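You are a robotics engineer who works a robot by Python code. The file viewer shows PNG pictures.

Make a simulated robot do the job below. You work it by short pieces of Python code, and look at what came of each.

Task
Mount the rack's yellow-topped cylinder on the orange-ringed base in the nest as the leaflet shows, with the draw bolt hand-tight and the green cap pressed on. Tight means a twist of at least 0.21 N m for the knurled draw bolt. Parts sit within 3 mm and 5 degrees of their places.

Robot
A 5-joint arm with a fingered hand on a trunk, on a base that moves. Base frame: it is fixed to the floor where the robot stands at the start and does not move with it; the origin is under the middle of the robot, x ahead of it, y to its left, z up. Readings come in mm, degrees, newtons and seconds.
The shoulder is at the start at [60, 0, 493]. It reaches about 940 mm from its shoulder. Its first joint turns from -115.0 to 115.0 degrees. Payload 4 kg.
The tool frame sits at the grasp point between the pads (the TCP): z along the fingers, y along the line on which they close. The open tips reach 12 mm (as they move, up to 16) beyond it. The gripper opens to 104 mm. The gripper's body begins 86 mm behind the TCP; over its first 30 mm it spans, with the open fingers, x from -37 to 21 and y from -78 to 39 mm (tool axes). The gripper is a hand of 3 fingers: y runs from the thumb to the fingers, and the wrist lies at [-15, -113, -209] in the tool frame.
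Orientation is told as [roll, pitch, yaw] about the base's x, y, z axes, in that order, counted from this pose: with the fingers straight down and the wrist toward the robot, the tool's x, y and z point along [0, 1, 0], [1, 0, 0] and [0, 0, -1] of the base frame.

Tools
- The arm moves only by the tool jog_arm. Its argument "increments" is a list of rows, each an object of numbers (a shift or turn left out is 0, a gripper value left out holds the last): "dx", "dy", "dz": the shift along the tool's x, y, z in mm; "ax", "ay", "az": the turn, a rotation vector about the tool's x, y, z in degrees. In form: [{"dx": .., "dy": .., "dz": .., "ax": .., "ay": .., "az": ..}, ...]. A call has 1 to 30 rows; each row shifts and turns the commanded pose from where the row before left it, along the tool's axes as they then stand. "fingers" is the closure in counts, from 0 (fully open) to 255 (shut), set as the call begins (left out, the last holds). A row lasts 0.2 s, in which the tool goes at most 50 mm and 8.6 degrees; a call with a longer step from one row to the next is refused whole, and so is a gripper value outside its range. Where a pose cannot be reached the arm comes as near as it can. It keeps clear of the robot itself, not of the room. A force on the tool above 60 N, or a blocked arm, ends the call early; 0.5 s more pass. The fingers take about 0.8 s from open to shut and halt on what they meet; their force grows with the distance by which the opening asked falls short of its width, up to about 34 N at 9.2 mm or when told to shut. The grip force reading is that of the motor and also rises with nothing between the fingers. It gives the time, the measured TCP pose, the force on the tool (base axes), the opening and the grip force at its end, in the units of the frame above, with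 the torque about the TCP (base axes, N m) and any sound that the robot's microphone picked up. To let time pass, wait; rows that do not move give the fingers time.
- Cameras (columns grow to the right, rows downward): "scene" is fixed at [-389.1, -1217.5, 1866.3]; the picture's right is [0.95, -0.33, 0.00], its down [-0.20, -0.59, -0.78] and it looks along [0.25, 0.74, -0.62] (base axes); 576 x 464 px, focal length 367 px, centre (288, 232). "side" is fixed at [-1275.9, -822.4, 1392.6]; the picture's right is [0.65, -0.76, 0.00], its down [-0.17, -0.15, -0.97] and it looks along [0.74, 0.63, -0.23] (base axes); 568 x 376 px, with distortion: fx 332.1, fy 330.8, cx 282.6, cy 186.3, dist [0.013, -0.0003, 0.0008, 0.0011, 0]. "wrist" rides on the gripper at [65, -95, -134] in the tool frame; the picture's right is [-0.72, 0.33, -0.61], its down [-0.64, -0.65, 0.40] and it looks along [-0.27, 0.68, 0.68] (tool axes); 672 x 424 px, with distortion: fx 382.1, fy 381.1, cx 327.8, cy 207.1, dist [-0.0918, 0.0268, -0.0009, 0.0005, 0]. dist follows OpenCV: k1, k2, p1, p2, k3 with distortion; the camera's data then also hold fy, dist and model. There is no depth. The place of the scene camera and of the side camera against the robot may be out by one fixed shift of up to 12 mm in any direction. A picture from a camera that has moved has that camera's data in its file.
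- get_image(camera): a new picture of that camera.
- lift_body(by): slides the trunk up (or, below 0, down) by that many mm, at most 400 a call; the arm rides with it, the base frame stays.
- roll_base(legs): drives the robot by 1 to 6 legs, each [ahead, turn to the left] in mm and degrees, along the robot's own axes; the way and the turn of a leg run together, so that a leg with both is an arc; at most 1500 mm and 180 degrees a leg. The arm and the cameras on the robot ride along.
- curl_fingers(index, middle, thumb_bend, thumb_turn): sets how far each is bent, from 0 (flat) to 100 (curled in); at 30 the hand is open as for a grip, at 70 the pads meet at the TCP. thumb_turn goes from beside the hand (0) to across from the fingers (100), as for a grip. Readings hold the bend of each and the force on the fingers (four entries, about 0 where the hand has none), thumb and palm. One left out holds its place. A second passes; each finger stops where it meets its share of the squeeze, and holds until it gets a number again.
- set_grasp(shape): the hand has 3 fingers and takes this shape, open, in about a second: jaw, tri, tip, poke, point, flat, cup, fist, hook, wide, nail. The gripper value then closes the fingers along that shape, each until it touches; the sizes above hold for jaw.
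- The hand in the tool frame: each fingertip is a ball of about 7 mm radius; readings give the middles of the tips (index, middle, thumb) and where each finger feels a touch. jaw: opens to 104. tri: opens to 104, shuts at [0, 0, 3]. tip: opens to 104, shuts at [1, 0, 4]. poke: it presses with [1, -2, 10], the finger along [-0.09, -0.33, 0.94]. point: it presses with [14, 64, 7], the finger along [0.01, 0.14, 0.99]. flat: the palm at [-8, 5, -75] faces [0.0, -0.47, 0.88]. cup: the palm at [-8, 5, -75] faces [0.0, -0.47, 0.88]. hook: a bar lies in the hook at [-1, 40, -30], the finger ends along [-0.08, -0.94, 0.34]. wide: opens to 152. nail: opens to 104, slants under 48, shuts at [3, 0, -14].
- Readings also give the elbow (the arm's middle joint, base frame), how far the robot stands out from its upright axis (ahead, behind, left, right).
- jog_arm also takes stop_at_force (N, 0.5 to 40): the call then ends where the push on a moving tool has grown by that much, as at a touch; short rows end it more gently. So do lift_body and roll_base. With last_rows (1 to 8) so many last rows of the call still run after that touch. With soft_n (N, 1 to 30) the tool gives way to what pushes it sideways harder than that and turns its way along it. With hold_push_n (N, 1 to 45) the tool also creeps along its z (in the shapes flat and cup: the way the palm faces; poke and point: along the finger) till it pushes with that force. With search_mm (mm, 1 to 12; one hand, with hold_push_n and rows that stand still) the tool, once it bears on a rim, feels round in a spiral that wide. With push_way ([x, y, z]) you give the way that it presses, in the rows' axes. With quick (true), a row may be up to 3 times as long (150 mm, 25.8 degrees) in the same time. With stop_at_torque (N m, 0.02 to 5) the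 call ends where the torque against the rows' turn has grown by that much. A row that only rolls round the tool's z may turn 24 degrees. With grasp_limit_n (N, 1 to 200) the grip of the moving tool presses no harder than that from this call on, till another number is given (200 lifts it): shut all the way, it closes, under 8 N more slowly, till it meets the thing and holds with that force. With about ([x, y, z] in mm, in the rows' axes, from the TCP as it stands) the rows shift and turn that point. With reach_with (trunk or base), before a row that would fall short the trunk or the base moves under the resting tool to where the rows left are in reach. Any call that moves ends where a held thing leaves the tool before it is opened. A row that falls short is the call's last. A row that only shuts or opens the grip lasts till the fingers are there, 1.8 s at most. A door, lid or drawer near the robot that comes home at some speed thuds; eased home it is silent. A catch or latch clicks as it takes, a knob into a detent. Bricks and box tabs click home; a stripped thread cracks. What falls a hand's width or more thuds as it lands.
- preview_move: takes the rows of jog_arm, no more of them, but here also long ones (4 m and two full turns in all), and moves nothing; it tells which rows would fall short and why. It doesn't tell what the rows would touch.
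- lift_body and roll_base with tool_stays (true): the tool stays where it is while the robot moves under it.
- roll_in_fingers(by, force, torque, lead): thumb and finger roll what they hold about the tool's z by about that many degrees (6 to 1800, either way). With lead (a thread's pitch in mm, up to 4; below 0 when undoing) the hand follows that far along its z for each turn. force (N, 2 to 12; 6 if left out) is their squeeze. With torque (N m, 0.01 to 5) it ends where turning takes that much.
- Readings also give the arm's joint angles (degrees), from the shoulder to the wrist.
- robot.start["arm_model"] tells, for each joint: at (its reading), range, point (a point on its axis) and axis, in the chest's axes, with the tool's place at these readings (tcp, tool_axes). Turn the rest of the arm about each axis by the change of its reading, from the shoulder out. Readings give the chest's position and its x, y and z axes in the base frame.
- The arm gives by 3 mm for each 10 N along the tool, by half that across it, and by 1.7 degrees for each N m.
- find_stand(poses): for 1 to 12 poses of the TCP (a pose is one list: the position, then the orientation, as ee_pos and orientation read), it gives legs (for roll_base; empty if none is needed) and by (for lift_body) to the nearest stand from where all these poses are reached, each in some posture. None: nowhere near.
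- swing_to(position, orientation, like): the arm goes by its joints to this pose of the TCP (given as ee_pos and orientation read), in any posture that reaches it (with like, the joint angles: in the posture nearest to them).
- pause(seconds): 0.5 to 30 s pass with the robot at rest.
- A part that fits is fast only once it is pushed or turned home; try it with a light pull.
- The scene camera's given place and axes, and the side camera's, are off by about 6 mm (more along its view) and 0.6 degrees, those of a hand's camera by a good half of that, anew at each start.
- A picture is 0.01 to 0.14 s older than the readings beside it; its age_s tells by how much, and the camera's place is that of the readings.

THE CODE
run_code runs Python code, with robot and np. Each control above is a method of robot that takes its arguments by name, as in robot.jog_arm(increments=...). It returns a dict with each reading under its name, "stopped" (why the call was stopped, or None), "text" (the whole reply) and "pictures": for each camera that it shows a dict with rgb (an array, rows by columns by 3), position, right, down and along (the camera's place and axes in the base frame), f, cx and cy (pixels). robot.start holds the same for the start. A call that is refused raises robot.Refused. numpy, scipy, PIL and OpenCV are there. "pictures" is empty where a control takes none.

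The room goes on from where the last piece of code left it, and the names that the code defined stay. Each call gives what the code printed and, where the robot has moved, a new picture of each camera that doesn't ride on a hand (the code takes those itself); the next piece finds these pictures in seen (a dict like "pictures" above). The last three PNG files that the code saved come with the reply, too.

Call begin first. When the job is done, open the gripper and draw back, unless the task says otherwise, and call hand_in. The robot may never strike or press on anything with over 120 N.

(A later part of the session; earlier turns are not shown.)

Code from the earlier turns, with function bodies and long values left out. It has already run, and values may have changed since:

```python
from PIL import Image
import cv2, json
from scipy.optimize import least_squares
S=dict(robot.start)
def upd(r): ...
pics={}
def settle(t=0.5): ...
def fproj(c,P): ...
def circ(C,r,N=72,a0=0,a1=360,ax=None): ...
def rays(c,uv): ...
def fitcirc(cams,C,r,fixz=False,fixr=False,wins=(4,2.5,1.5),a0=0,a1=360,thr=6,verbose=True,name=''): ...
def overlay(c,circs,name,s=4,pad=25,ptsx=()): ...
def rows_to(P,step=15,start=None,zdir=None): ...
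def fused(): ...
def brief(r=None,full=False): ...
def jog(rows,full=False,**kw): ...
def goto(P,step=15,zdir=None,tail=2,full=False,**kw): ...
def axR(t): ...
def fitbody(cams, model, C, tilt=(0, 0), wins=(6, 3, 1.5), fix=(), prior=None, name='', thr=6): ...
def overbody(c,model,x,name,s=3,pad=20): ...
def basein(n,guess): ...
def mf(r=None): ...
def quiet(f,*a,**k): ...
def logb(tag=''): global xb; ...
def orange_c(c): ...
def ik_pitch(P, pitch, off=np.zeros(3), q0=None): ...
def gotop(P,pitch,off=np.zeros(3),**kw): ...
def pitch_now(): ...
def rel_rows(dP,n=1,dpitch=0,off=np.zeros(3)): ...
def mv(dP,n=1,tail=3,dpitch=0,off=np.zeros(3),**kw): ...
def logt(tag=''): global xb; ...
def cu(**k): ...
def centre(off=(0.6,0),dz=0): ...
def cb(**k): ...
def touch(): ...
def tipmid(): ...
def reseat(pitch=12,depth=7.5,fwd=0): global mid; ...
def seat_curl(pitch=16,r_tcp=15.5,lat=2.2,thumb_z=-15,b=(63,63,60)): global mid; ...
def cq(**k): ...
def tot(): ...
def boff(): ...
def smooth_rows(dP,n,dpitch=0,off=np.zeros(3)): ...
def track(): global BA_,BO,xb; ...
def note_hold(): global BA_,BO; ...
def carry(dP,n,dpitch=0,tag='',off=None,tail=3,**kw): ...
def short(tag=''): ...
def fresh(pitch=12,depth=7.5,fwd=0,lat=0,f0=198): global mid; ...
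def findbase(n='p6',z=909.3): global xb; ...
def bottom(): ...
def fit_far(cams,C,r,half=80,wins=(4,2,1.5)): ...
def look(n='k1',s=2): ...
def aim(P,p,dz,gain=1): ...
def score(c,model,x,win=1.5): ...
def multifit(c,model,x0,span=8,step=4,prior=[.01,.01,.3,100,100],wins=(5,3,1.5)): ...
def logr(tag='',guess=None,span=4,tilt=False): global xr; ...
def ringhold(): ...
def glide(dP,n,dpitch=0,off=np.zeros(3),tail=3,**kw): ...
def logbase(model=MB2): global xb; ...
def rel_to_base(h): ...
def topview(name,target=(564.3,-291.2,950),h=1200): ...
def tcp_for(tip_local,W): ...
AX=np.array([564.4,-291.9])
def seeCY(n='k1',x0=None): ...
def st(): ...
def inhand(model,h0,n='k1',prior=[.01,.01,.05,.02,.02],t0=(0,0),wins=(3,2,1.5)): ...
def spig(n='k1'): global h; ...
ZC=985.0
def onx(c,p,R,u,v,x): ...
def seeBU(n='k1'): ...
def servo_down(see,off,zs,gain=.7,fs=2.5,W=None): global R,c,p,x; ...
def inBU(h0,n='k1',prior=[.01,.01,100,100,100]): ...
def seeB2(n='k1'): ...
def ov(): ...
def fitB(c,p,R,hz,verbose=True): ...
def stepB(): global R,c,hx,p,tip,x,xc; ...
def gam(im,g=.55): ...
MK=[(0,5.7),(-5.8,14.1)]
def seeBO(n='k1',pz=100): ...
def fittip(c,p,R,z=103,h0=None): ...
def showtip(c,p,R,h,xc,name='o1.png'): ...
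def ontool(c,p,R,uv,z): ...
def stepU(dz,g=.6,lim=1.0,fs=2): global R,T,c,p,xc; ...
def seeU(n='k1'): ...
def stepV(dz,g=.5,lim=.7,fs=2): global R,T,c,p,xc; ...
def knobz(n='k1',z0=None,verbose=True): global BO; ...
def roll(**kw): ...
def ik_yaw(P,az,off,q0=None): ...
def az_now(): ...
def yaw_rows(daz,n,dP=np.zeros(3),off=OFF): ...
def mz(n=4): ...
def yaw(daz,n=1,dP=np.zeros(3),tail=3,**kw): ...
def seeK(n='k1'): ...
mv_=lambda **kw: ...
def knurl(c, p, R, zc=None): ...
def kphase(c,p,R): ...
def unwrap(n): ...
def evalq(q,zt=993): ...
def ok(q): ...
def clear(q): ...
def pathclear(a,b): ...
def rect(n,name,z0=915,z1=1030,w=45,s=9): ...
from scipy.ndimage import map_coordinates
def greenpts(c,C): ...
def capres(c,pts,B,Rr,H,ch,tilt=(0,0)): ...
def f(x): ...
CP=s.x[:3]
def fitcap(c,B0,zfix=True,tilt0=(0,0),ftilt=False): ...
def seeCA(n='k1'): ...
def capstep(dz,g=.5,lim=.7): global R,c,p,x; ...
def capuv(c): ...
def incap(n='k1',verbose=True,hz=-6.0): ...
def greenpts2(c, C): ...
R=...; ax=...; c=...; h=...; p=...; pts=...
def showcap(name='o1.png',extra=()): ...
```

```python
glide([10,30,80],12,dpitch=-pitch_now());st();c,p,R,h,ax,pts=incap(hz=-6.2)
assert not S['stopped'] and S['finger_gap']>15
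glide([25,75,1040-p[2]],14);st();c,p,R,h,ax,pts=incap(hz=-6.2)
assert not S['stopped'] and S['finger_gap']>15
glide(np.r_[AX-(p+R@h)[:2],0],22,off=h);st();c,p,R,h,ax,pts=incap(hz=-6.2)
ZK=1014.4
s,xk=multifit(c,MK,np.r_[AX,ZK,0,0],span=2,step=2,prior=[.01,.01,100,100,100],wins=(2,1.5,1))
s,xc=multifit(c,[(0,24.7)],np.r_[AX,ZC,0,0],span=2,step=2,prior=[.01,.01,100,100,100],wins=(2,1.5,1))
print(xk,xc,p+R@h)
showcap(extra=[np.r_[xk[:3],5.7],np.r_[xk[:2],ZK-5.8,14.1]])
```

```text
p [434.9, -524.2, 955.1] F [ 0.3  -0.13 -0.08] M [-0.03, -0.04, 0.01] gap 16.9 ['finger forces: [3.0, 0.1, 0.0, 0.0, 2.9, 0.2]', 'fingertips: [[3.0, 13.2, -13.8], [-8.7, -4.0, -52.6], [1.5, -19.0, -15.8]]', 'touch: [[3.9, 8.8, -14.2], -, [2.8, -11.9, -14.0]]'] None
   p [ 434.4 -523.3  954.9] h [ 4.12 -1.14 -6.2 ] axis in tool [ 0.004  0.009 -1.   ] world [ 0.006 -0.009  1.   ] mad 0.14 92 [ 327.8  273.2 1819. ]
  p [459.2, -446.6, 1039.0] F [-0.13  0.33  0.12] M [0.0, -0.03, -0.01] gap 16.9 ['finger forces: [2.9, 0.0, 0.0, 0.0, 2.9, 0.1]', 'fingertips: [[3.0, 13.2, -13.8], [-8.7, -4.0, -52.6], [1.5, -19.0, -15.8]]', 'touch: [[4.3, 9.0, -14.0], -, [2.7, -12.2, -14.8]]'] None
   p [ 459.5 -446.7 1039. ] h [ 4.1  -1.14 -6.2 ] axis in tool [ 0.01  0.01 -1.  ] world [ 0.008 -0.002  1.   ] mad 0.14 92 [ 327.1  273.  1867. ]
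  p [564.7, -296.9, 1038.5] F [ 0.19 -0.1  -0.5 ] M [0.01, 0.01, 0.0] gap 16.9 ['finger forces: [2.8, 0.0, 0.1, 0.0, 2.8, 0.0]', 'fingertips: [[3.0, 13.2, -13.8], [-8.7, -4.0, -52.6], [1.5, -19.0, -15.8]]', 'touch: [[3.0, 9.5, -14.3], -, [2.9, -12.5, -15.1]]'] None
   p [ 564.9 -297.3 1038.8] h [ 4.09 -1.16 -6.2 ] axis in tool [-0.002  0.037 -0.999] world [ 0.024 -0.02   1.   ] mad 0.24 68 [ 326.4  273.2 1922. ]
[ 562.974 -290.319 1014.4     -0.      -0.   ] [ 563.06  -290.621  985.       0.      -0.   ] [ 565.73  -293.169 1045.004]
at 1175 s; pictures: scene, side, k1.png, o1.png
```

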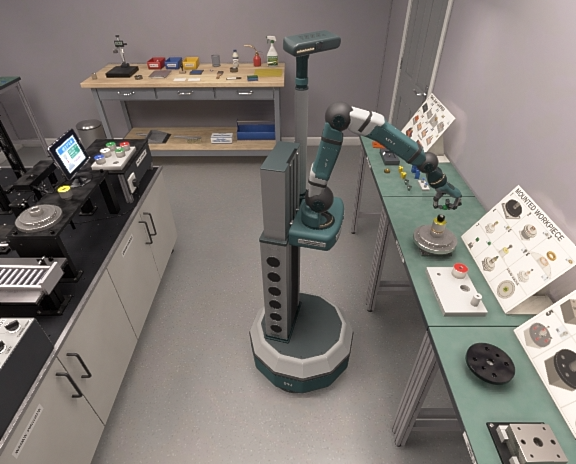

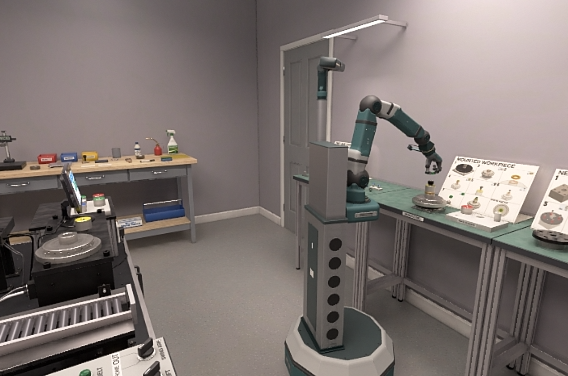

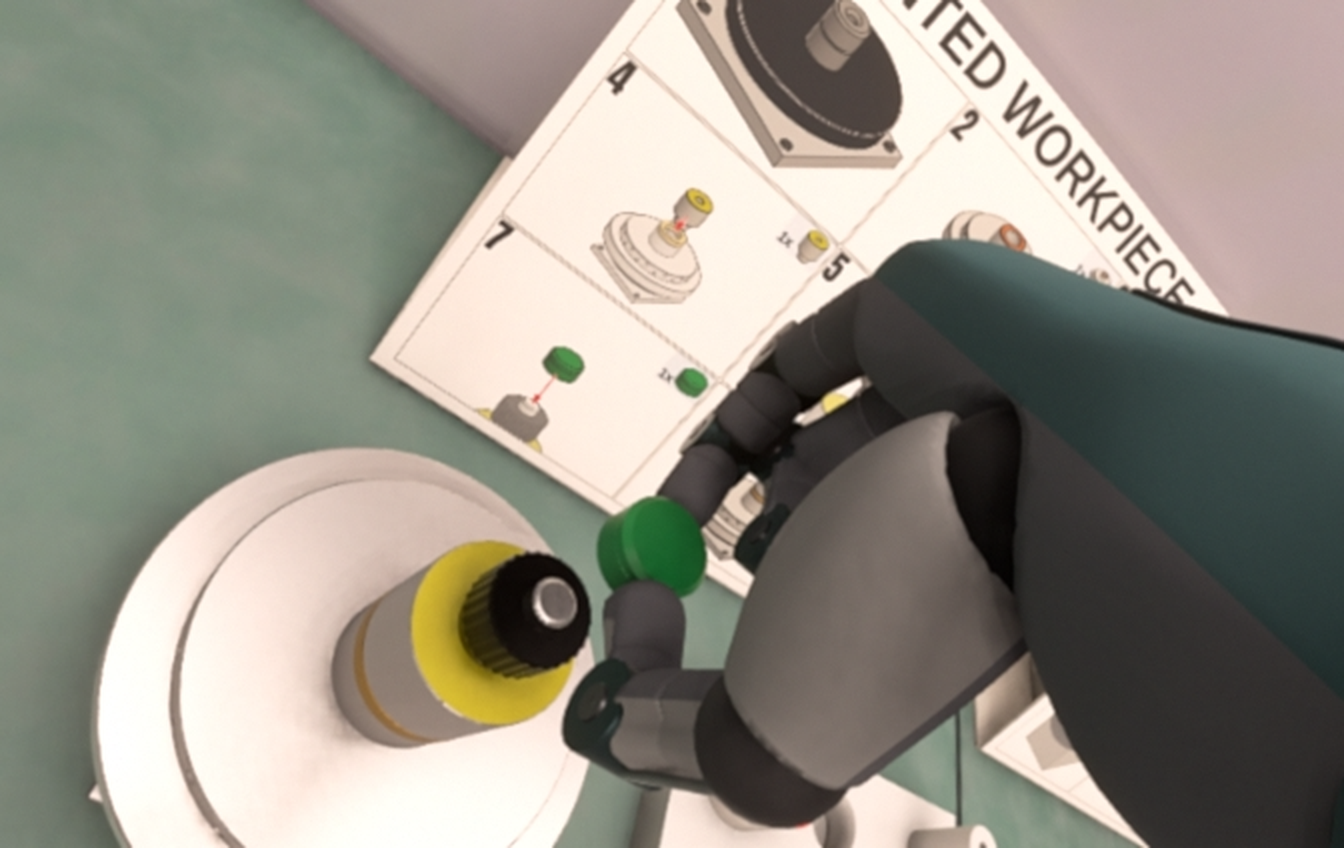

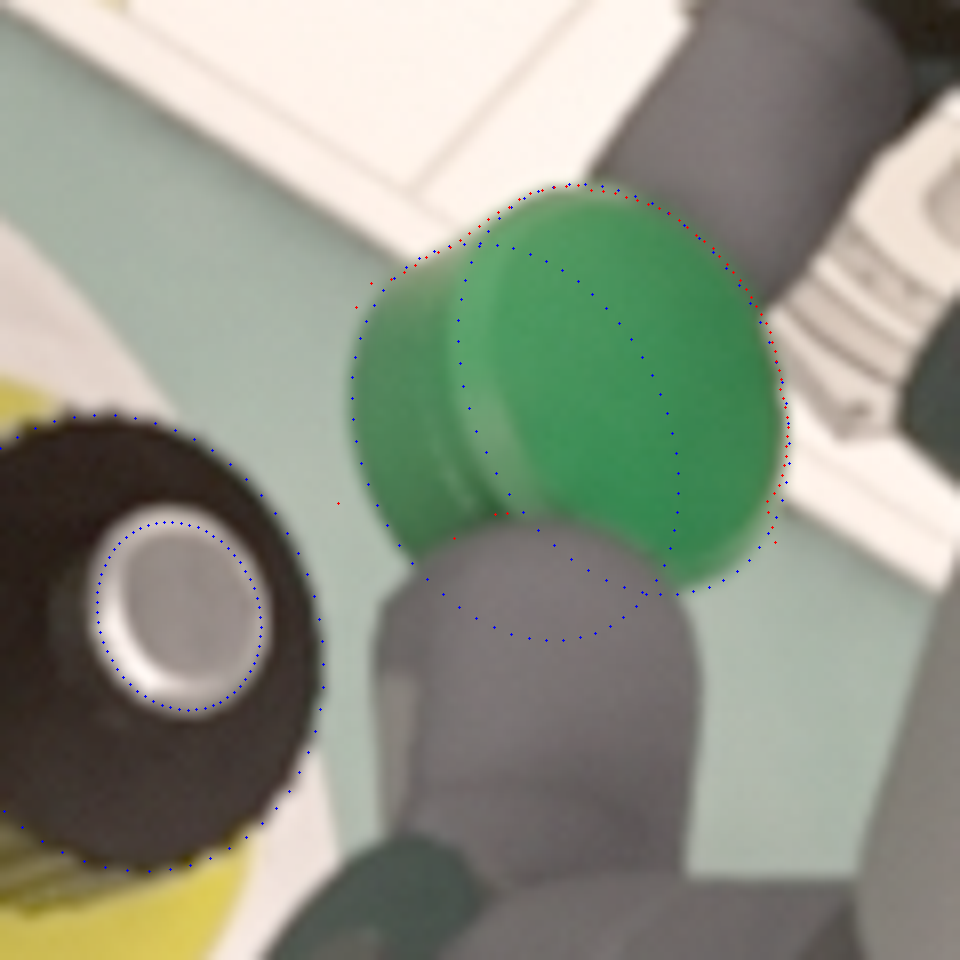

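```python
hc=np.array([4.05,-1.15,-6.2])
MS=[(-5.8,14.1),(-20.6,14.1),(-29.4,24.7)]
def seeS(n='k1'):
    c,(p,R)=look(n)
    s,xc=multifit(c,[(0,24.7)],np.r_[AX,ZC,0,0],span=2,step=2,prior=[.01,.01,100,100,100],wins=(2,1.5,1))
    xk=quiet(fitbody,[c],MK+[(-20.6,14.1)],np.r_[xc[:2],ZK],prior=[.01,.01,100,100,100],wins=(1.5,1,1))
    B=p+R@hc;tg=(xc[:2]+xk[:2])/2 if np.linalg.norm(xc[:2]-xk[:2])<1 else xc[:2]
    print('p',p.round(1),'pitch %.1f'%pitch_now(),'B',B.round(1),'cyl',xc[:2].round(1),'knob',xk[:2].round(1),'e',(tg-B[:2]).round(1),'F',mf(),capuv(c),S['finger_gap'],S['stopped'])
    return c,p,R,tg-B[:2],xk
c,p,R,e,xk=seeS()
for z,g in ((1026,.8),(1018,.6),(1014,.6),(1012,.5),(1010.5,.5)):
    mv(np.r_[e*g,z-p[2]],n=max(1,int(abs(z-p[2])/3)),stop_at_force=1.5);s=S['stopped']
    c,p,R,e,xk=seeS()
    if s: break
h=hc;ax=-R[:,2];pts=[]
showcap(extra=[np.r_[xk[:3],5.7],np.r_[xk[:2],ZK-5.8,14.1],np.r_[xk[:2],ZK-20.6,14.1]])
```

```text
p [ 564.9 -297.3 1038.8] pitch 0.4 B [ 565.7 -293.2 1045. ] cyl [ 563.1 -290.6] knob [ 563.  -290.3] e [-2.7  2.8] F [ 0.19 -0.1  -0.5 ] [ 326.4  273.2 1920. ] 16.9 None
p [ 563.1 -296.6 1027. ] pitch 0.4 B [ 563.9 -292.4 1033.2] cyl [ 564.  -291.5] knob [ 563.9 -291.3] e [0. 1.] F [-0.22 -0.06 -0.26] [ 326.2  273.3 1936. ] 16.9 None
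p [ 563.9 -294.2 1017.5] pitch 0.4 B [ 564.7 -290.1 1023.7] cyl [ 565.4 -291.3] knob [ 565.2 -290.3] e [ 0.6 -1.2] F [ 0.4  -0.05 -0.04] [ 325.8  273.  1977. ] 16.9 None
p [ 563.1 -296.3 1014.6] pitch 0.4 B [ 563.9 -292.2 1020.8] cyl [ 563.8 -292.2] knob [ 563.8 -291.4] e [-0.1  0.4] F [ 0.01  0.29 -0.18] [ 325.4  273.2 2020. ] 16.9 None
p [ 564.5 -296.6 1012. ] pitch 0.4 B [ 565.3 -292.4 1018.2] cyl [ 565.2 -292.5] knob [ 565.  -291.5] e [-0.1 -0.1] F [ 0.39 -0.14  0.12] [ 325.3  273.3 2042. ] 16.9 None
p [ 563.7 -295.8 1010.4] pitch 0.4 B [ 564.6 -291.7 1016.6] cyl [ 564.2 -291.9] knob [ 564.2 -290.9] e [-0.3  0.3] F [ 0.    0.14 -0.13] [ 325.4  273.2 2042. ] 16.9 None
at 1181 s; pictures: scene, side, k1.png, o1.png
```

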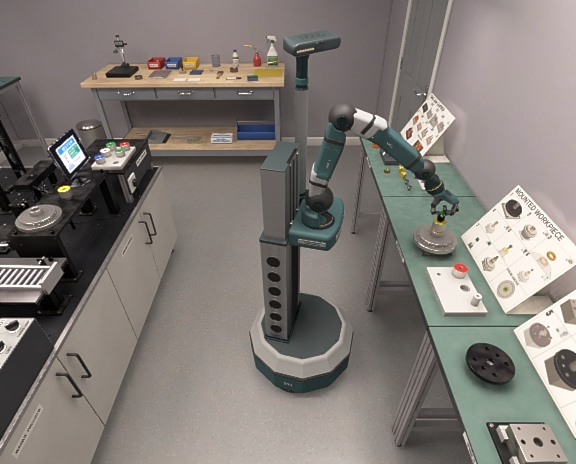

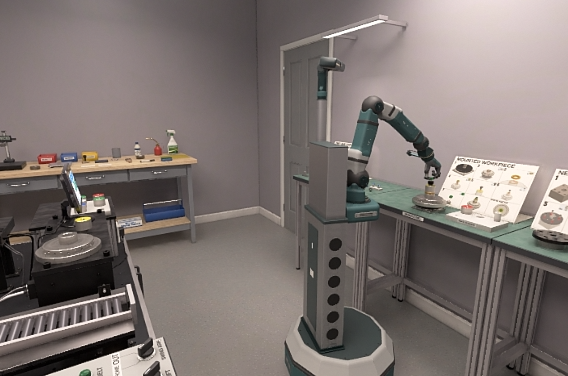

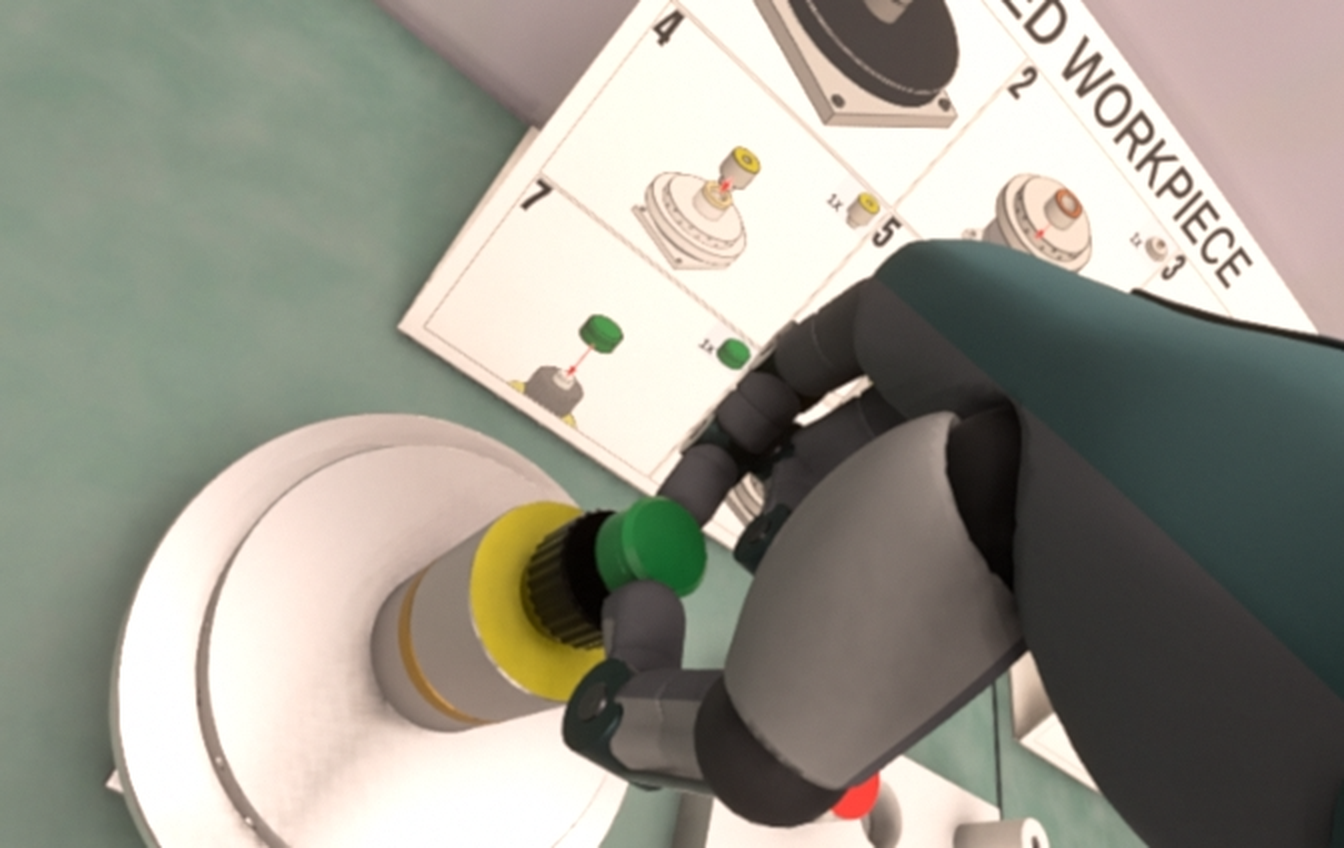

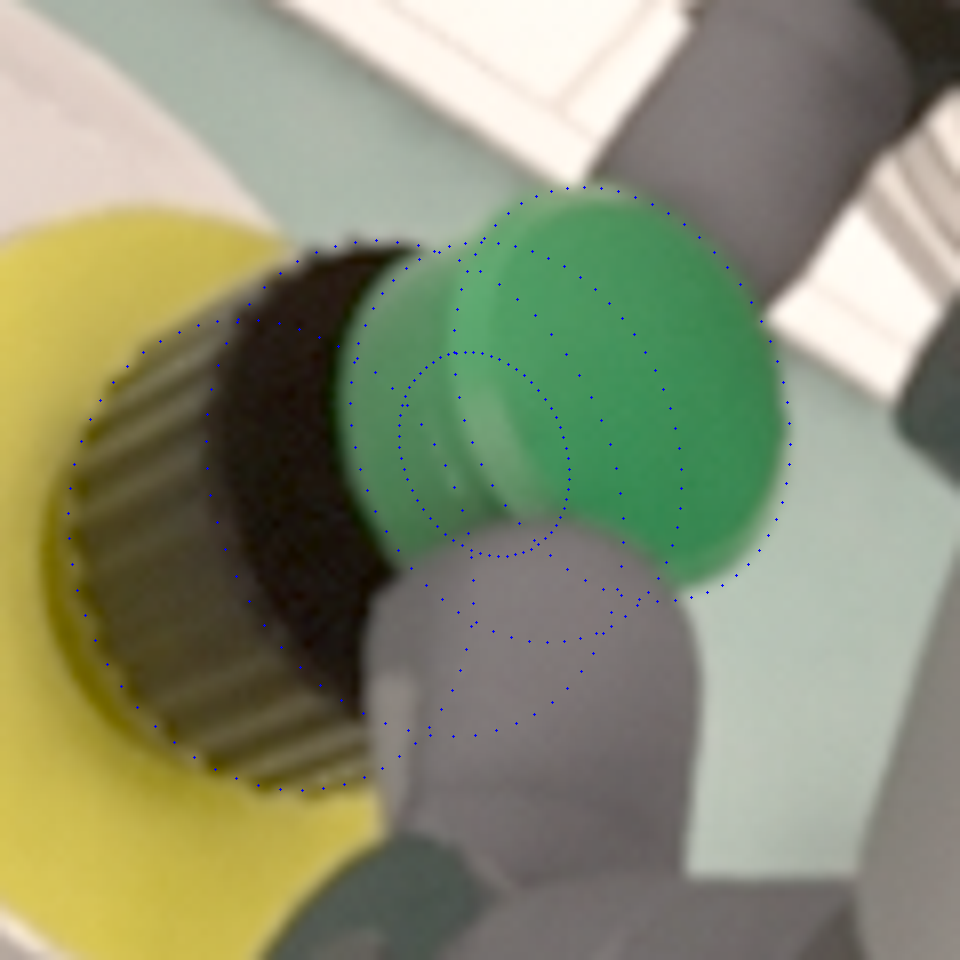

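```python
def snd(): return [l for l in S['text'].split('\n') if 'sound' in l or 'heard' in l or 'click' in l]
for i in range(10):
    mv(np.r_[np.clip(e*.4,-.5,.5),-1.0],n=1,stop_at_force=1.5);s=S['stopped'];print('   ',snd(),touch())
    c,p,R,e,xk=seeS()
    if s or mf()[2]>0.8: break
st()
showcap(extra=[np.r_[xk[:3],5.7],np.r_[xk[:2],ZK-5.8,14.1],np.r_[xk[:2],ZK-20.6,14.1]])
```

```text
[] ['touch: [[2.9, 8.8, -13.7], -, [3.4, -11.6, -15.1]]']
p [ 562.7 -294.7 1008.8] pitch 0.4 B [ 563.6 -290.5 1015. ] cyl [ 564.1 -290.8] knob [ 564.1 -290.2] e [0.5 0. ] F [-0.07 -0.44  0.25] [ 325.   273.2 2071. ] 16.9 None
    [] ['touch: [[2.2, 8.8, -14.6], -, [3.3, -12.2, -14.6]]']
p [ 564.2 -295.6 1007.9] pitch 0.4 B [ 565.  -291.4 1014.1] cyl [ 564.4 -291.8] knob [ 564.2 -291.4] e [-0.7 -0.1] F [ 0.28 -0.34 -0.27] [ 325.1  273.2 2059. ] 16.9 None
    [] ['touch: [[3.2, 8.5, -14.1], -, [2.9, -11.6, -14.9]]']
p [ 564.1 -295.6 1008. ] pitch 0.4 B [ 564.9 -291.4 1014.2] cyl [ 564.4 -291.8] knob [ 564.2 -291.2] e [-0.6 -0.1] F [-0.07  0.1   0.01] [ 325.1  273.2 2056. ] 16.9 None
    [] ['touch: [[2.8, 8.8, -14.0], -, [3.6, -13.0, -14.9]]']
p [ 563.3 -294.9 1006.8] pitch 0.4 B [ 564.1 -290.8 1013. ] cyl [ 563.5 -291.1] knob [ 563.6 -290.3] e [-0.5  0.1] F [-0.01  0.   -0.03] [ 324.9  273.1 2069. ] 16.9 None
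    [] ['touch: [[2.9, 9.5, -14.6], -, [3.2, -12.1, -15.3]]']
p [ 564.  -294.5 1005.7] pitch 0.4 B [ 564.8 -290.4 1011.9] cyl [ 564.2 -290.8] knob [ 564.7 -290.1] e [-0.3 -0. ] F [0.31 0.18 0.21] [ 325.7  273.2 2087. ] 17.0 None
    [] ['touch: [[3.3, 9.8, -14.0], -, [2.8, -11.9, -14.4]]']
p [ 562.9 -295.8 1004.8] pitch 0.4 B [ 563.7 -291.7 1011. ] cyl [ 564.1 -291.4] knob [ 563.8 -291.1] e [0.3 0.4] F [ 1.06 -0.36  0.52] [ 325.8  272.3 2122. ] 17.0 None
    [] ['touch: [[3.3, 8.5, -13.8], -, [3.3, -11.9, -14.9]]']
p [ 563.6 -295.3 1002.6] pitch 0.4 B [ 564.4 -291.2 1008.8] cyl [ 563.8 -291.4] knob [ 563.8 -290.8] e [-0.6  0.1] F [ 0.7  -0.51  0.09] [ 326.6  272.8 2132. ] 17.0 None
    [] ['touch: [[3.2, 9.1, -13.7], -, [2.7, -12.6, -14.8]]']
p [ 563.5 -295.2 1002.1] pitch 0.4 B [ 564.3 -291.1 1008.4] cyl [ 563.9 -291.6] knob [ 563.5 -291.3] e [-0.6 -0.3] F [ 0.18 -1.35  0.68] [ 327.3  273.  2130. ] 17.0 None
    [] ['touch: [[4.6, 8.7, -14.0], -, [3.4, -12.1, -15.1]]']
p [ 563.1 -295.7 1001.8] pitch 0.5 B [ 563.9 -291.6 1008. ] cyl [ 563.9 -291.6] knob [ 563.7 -291.2] e [-0.1  0.2] F [ 1.66 -0.55  1.92] [ 326.4  272.3 2158. ] 17.2 stopped in row 3: the force on the tool changed by as much as was asked; the commanded pose now lies on the row's line, as far along as the tool got
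  p [563.3, -295.9, 1002.0] F [ 1.66 -0.55  1.92] M [-0.01, -0.02, -0.02] gap 17.2 ['finger forces: [3.8, 0.0, 0.0, 0.0, 2.5, 0.1]', 'fingertips: [[3.0, 13.2, -13.8], [-8.9, -2.8, -54.7], [1.5, -19.0, -15.8]]', 'touch: [[4.6, 8.7, -14.0], -, [3.4, -12.1, -15.1]]'] stopped in row 3: the force on the tool changed by as much as was asked; the commanded pose now lies on the row's line, as far along as the tool got
at 1190 s; pictures: scene, side, k1.png, o1.png
```

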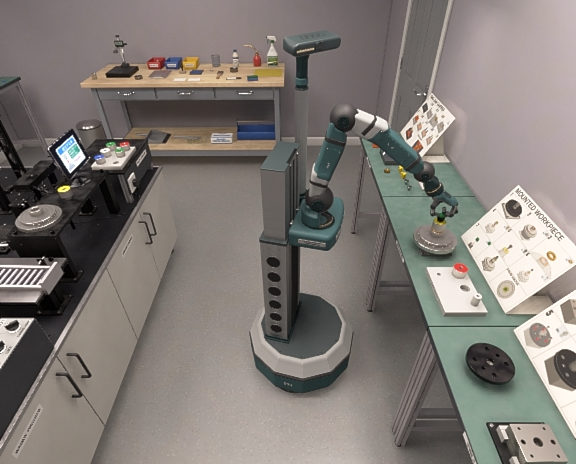

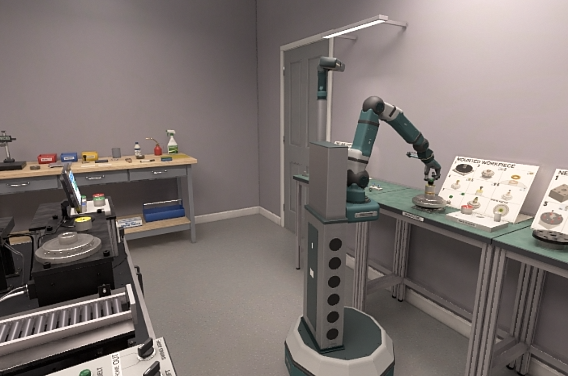

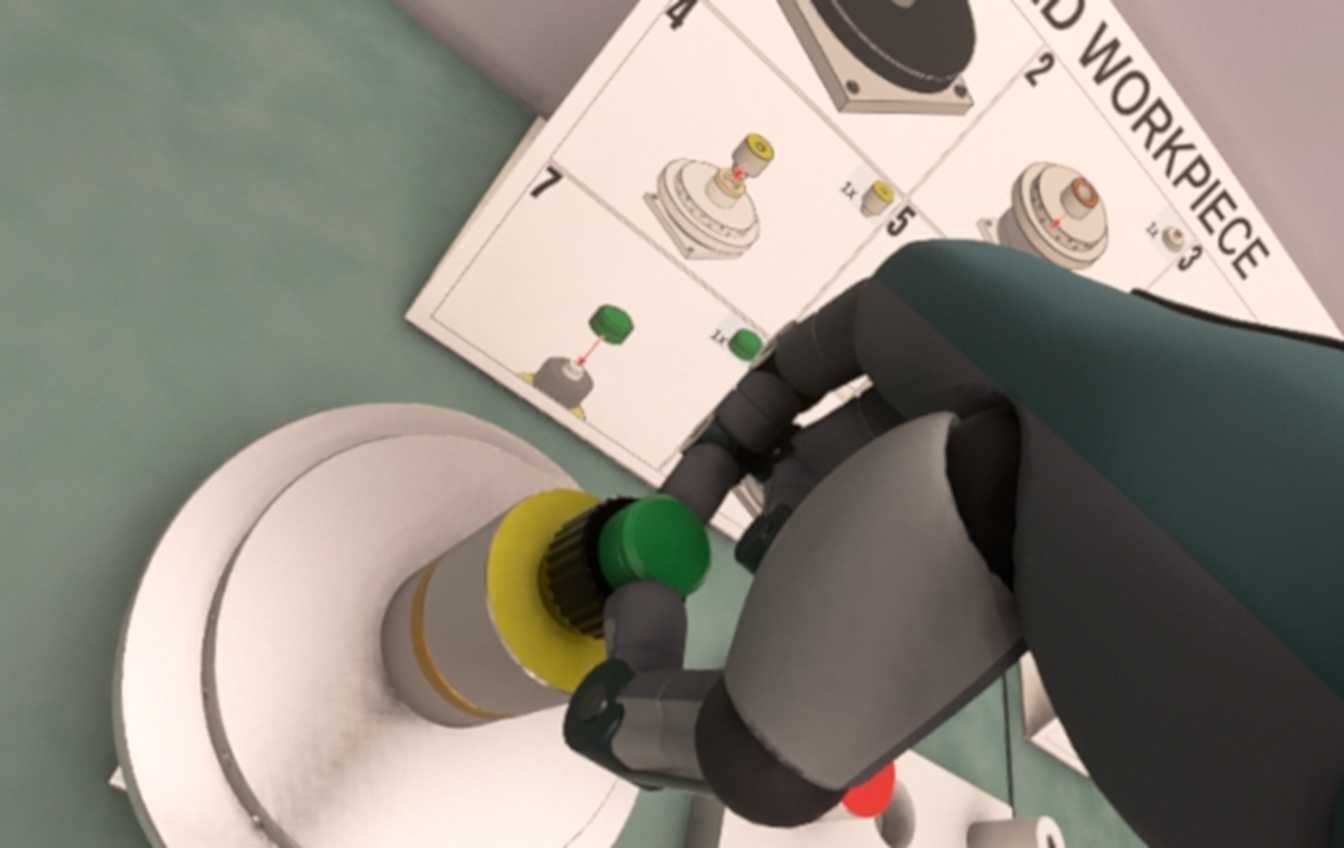

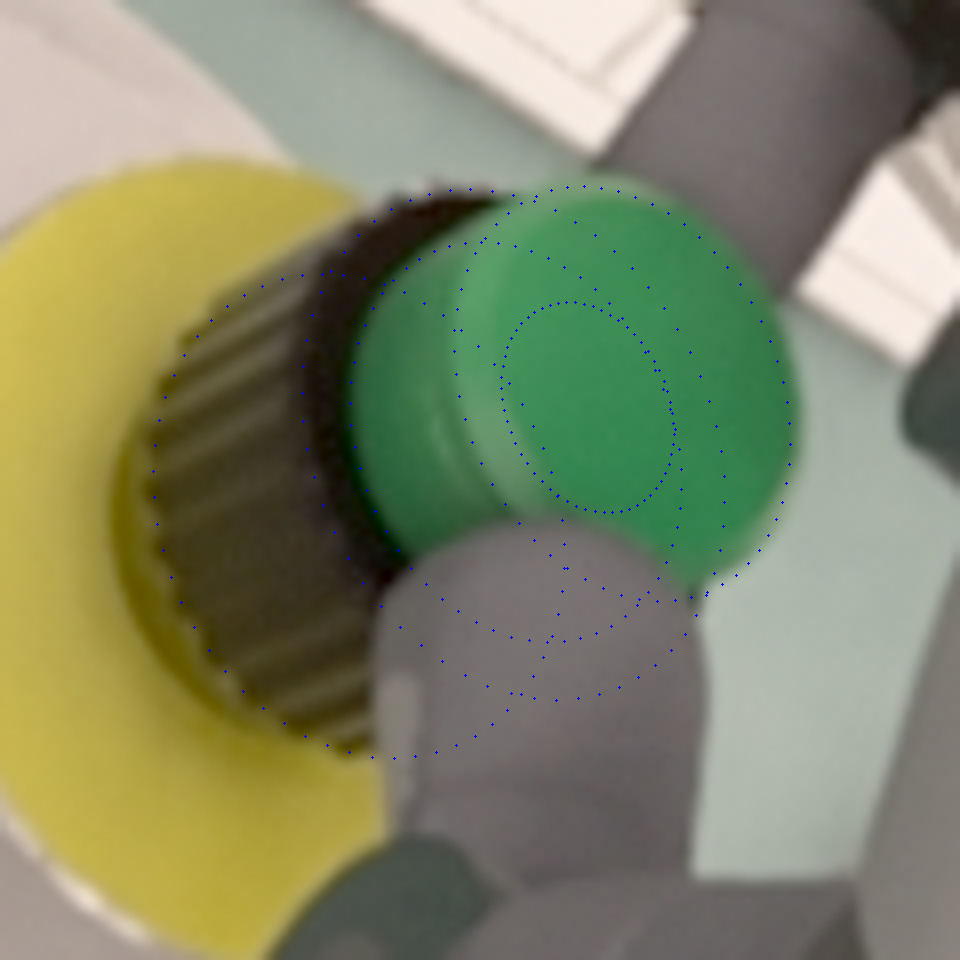

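```python
mv_(fingers=160);st();print(snd())
c,(p,R)=look('f0')
glide([0,0,50],7);st()
def capz(n='k1'):
    c,(p,R)=look(n)
    s,xc=multifit(c,[(0,24.7)],np.r_[AX,ZC,0,0],span=2,step=2,prior=[.01,.01,100,100,100],wins=(2,1.5,1))
    xk=quiet(fitbody,[c],[(-5.8,14.1),(-20.6,14.1)],np.r_[xc[:2],ZK],prior=[.01,.01,100,100,100],wins=(1.5,1,1))
    uv0=fproj(c,np.r_[xc[:2],1015])[0];im=c['rgb'].astype(float);g=im[...,1]-(im[...,0]+im[...,2])/2;pts=[]
    for a in np.radians(np.arange(0,360,3)):
        rr=np.arange(8,40,.2);u=uv0[0]+rr*np.cos(a);v=uv0[1]+rr*np.sin(a);gg=map_coordinates(g,[v,u],order=1)
        out=np.where(gg<20)[0]
        if len(out) and 20<out[0]<len(rr)-9:
            i=out[0];j=i-20+np.argmax(gg[i-20:i+9]<(gg[i-20]+gg[i+8])/2);pts.append((u[j],v[j]))
    pts=np.array(pts);d=c['position'][:2]-xc[:2];d/=np.linalg.norm(d);t=np.array([-d[1],d[0]])
    s=least_squares(lambda x:capres(c,pts,np.r_[xc[:2]+t*x[1],x[0]],*CP),[1009,0],loss='cauchy',f_scale=.3)
    print('p',p.round(1),'axis',xc[:2].round(1),xk[:2].round(1),'cap underside z, side',s.x.round(2),'mad %.2f'%np.median(abs(s.fun)),len(pts))
    return c,p,R,np.r_[xc[:2],s.x[0]+11]
c,p,R,x=capz('f1')
r=upd(robot.set_grasp(shape='poke'));st()
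c,p,R,x=capz('f2')
```

```text
p [563.2, -295.9, 1001.9] F [ 0.17 -0.01  0.33] M [-0.03, -0.05, -0.02] gap 39.8 ['finger forces: [0.0, 0.0, 0.0, 0.0, 0.0, 0.0]', 'fingertips: [[0.8, 25.8, -14.3], [-9.7, -3.7, -47.1], [0.9, -26.7, -15.7]]'] None
[]
  p [563.5, -296.2, 1051.9] F [-0.36  0.13  0.02] M [-0.03, 0.0, -0.02] gap 39.8 ['finger forces: [0.1, 0.0, 0.0, 0.0, 0.0, 0.2]', 'fingertips: [[0.8, 25.8, -14.3], [-9.7, -3.7, -47.1], [0.9, -26.7, -15.7]]'] None
p [ 563.4 -296.2 1051.6] axis [ 563.9 -291.1] [ 563.8 -290.4] cap underside z, side [1008.4    -0.11] mad 0.16 120
  p [563.4, -296.1, 1051.8] F [0.3 0.7 0.2] M [0.01, 0.0, -0.01] gap 0.0 ['finger forces: [0.0, 0.0, 0.2, 0.0, 0.0, 0.1]', 'fingertips: [[2.1, 4.1, 3.9], [-8.4, -3.2, -41.9], [10.8, 0.5, -38.0]]'] None
p [ 563.3 -296.1 1051.5] axis [ 564.  -291.2] [ 563.8 -290.4] cap underside z, side [1008.27   -0.06] mad 0.19 120
at 1195 s; pictures: scene, side, f0.png, f1.png, f2.png
```

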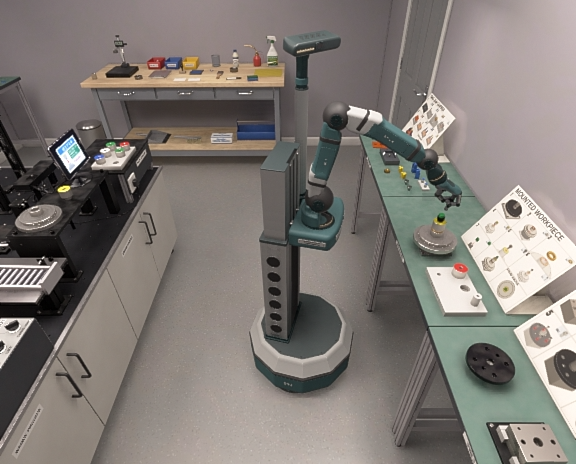

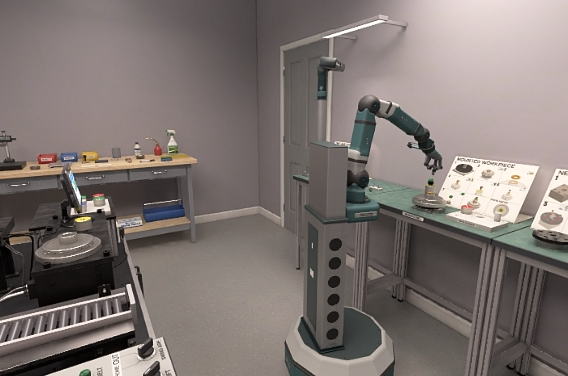

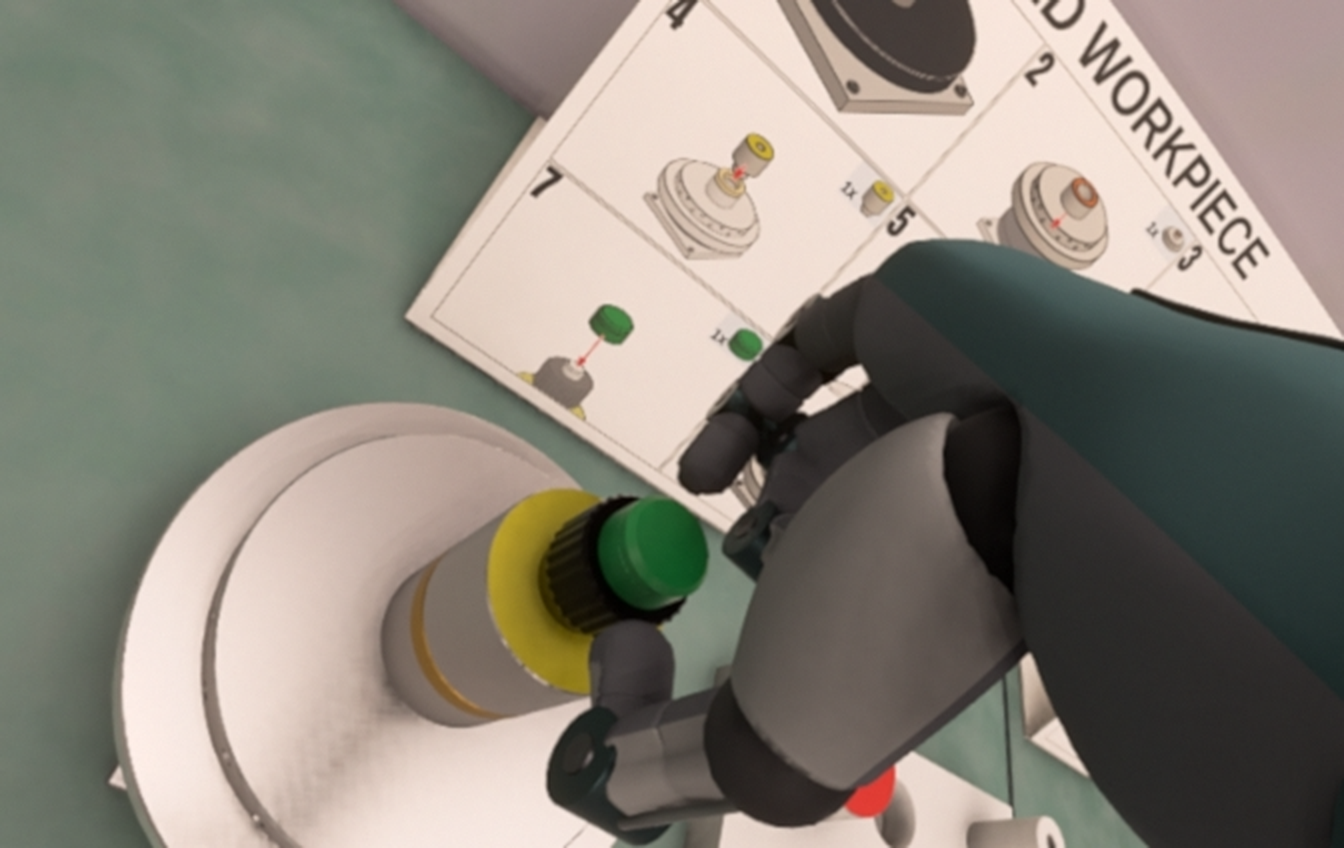

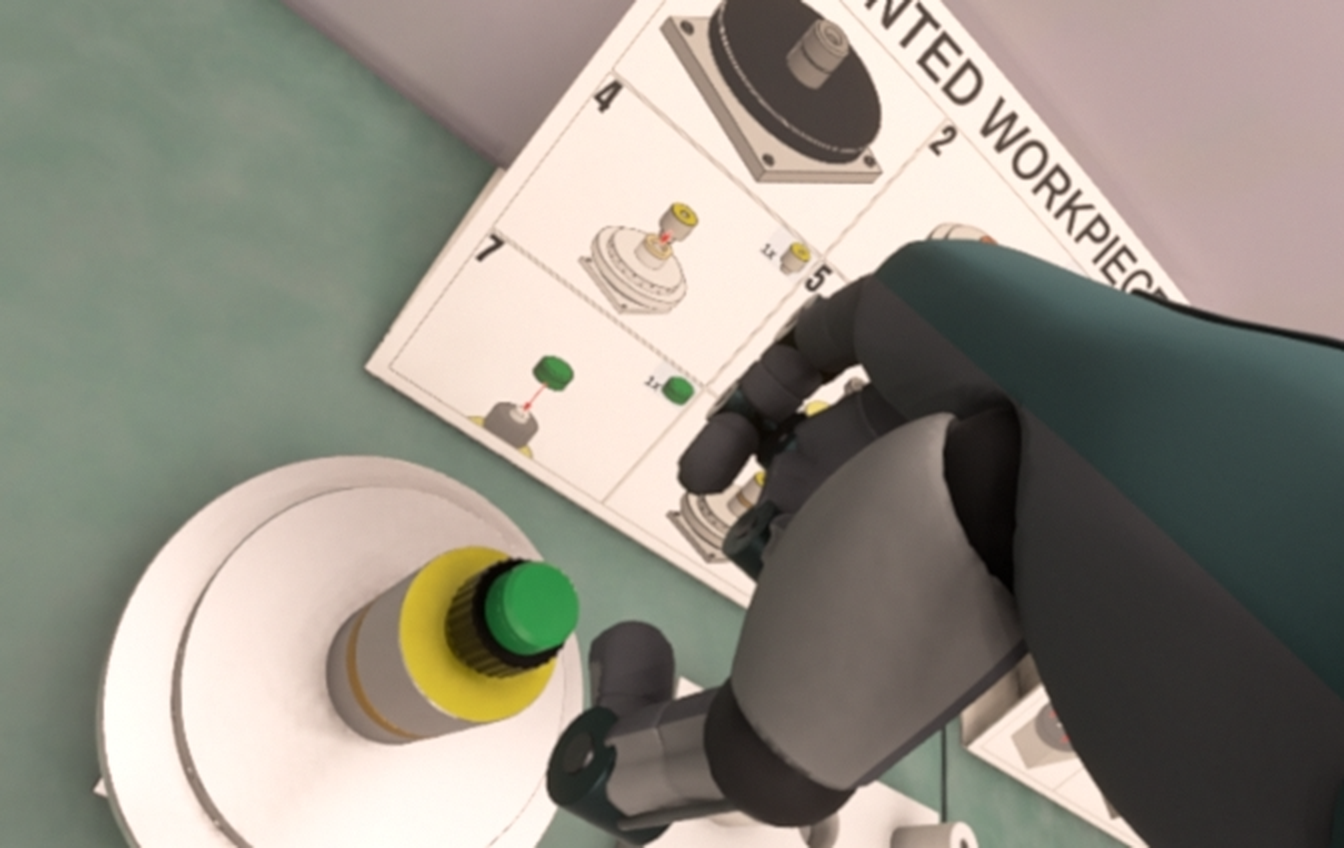

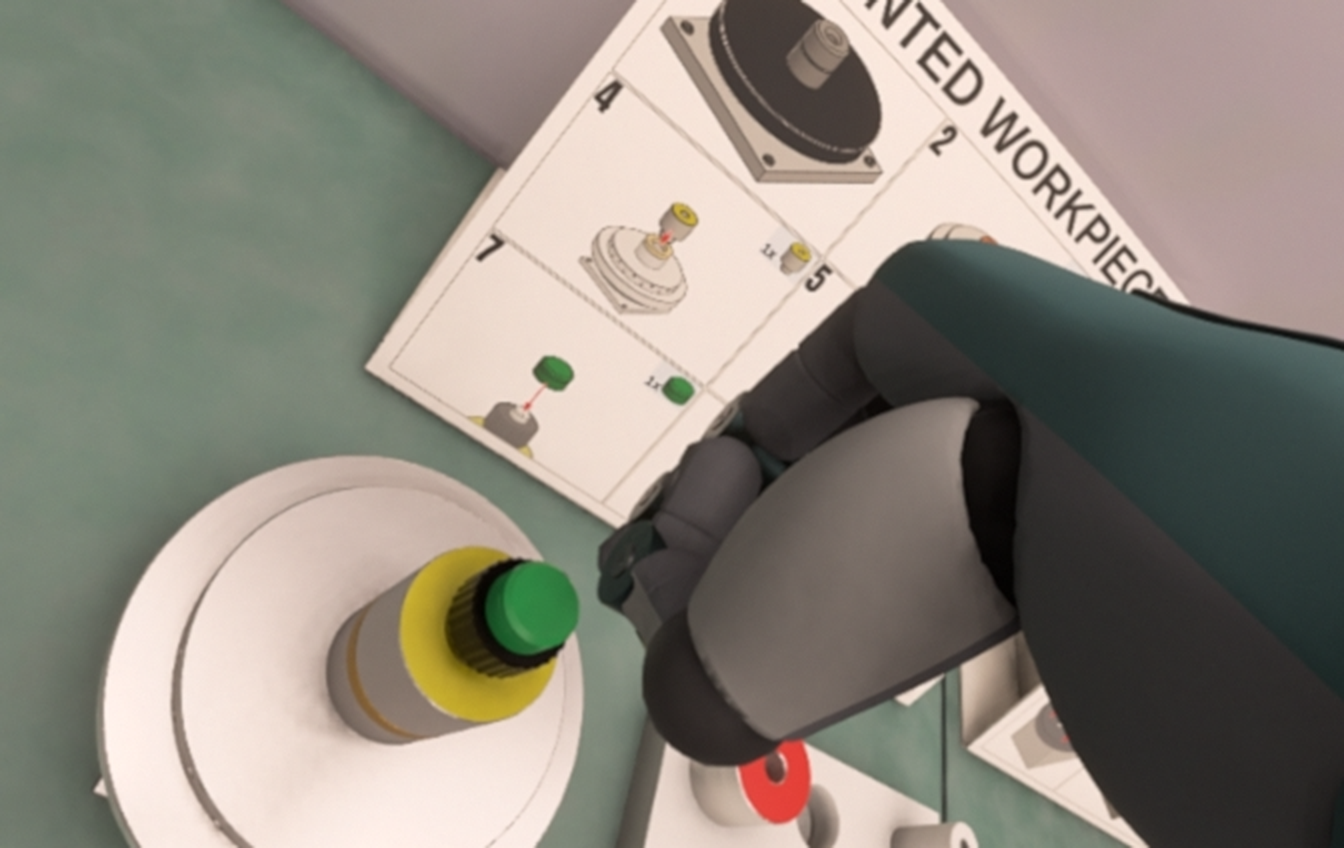

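```python
FT=np.array([2.1,4.0,12.])
for z in (1042,1036):
    e=x[:2]-(p+R@FT)[:2];mv(np.r_[e*.85,z-p[2]],n=3,stop_at_force=2)
    c,(p,R)=look('k1');print(p,(p+R@FT).round(1),S['stopped'])
e=x[:2]-(p+R@FT)[:2]
mv(np.r_[e*.6,-8],n=6,stop_at_force=2);st();print(snd())
for F in (5,10,15,20):
    r=upd(robot.jog_arm(increments=[{}]*6,hold_push_n=F,push_way=[0,0,1]));st();print(F,snd())
    if np.linalg.norm(mf()[:2])>8: break
print(S['text'])
c,(p,R)=look('k1')
```

```text
[ 560.868 -291.308 1042.139] [ 565.5 -291.3 1030.2] None
[ 558.247 -291.078 1036.256] [ 562.9 -291.1 1024.3] None
  p [559.6, -292.0, 1030.8] F [-0.4 -0.5 -0.2] M [-0.01, 0.0, 0.01] gap 0.0 ['finger forces: [0.1, 0.1, 0.0, 0.0, 0.0, 0.0]', 'fingertips: [[2.3, -1.3, 2.0], [-8.8, -3.6, -46.4], [6.3, -4.5, -41.4]]'] stopped in row 7: the force on the tool changed by as much as was asked; the commanded pose now lies on the row's line, as far along as the tool got
['heard: snap']
  p [560.0, -291.8, 1030.3] F [ 0.12 -0.2   4.34] M [0.05, 0.0, -0.01] gap 0.0 ['finger forces: [5.2, 0.0, 0.1, 0.1, 0.0, 0.1]', 'fingertips: [[2.1, -0.8, 2.8], [-8.8, -3.6, -46.4], [6.3, -4.5, -41.4]]', 'touch: [[5.7, 3.3, 8.6], -, -]'] None
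5 []
  p [559.8, -291.8, 1030.6] F [-0.48  0.46  9.5 ] M [0.01, -0.01, 0.0] gap 0.0 ['finger forces: [9.5, 0.0, 0.1, 0.0, 0.1, 0.1]', 'fingertips: [[2.3, -0.3, 3.3], [-8.8, -3.6, -46.4], [5.5, -2.7, -41.2]]', 'touch: [[5.0, 2.8, 11.0], -, -]'] None
10 []
  p [560.1, -291.7, 1030.9] F [-2.   -0.44 14.42] M [0.01, -0.04, 0.02] gap 0.0 ['finger forces: [15.7, 0.0, 0.0, 0.0, 0.0, 0.1]', 'fingertips: [[2.3, -0.3, 3.3], [-8.8, -3.6, -46.4], [5.5, -2.7, -41.2]]', 'touch: [[5.3, 2.8, 10.5], -, -]'] None
15 []
  p [559.8, -291.6, 1030.5] F [-2.47 -1.05 19.55] M [0.03, -0.11, 0.01] gap 0.0 ['finger forces: [20.1, 0.0, 0.0, 0.0, 0.0, 0.0]', 'fingertips: [[2.3, -0.3, 3.3], [-8.8, -3.6, -46.4], [5.5, -2.7, -41.2]]', 'touch: [[4.4, 2.7, 10.0], -, -]'] None
20 []
time_s: 1206.5
ee_pos: [559.8, -291.6, 1030.5]
orientation: [0.4, -1.0, -27.8]
contact_force: [-3.5, 0.9, 19.8]
mean force: [-2.47, -1.05, 19.55]
moment: [0.03, -0.11, 0.01]
finger_gap: 0.0
grasp_force: 0.1
shape: poke
bend: [71.0, 93.0, 100.0, 100.0]
finger forces: [20.1, 0.0, 0.0, 0.0, 0.0, 0.0]
fingertips: [[2.3, -0.3, 3.3], [-8.8, -3.6, -46.4], [5.5, -2.7, -41.2]]
touch: [[4.4, 2.7, 10.0], -, -]
joint angles: [-7.1, 2.2, 0.0, 121.2, 0.0, 18.6, 0.6]
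elbow: [168.3, -107.1, 1400.5]
joints allow a turn about the tool's z of: [0.0, 0.0]
trunk travel left (down, up): [-576.0, 414.0]
robot x, y, heading: [77.6, -51.8, -34.5]
stands out: [580.0, 286.0, 326.0, 326.0]
chest position: [72.8, -49.8, 1063.8]
chest axes: [[0.8253, -0.5648, 0.0018], [0.5648, 0.8253, 0.0002], [-0.0016, 0.0008, 1.0]]
at 1206 s; pictures: scene, side, k1.png
```

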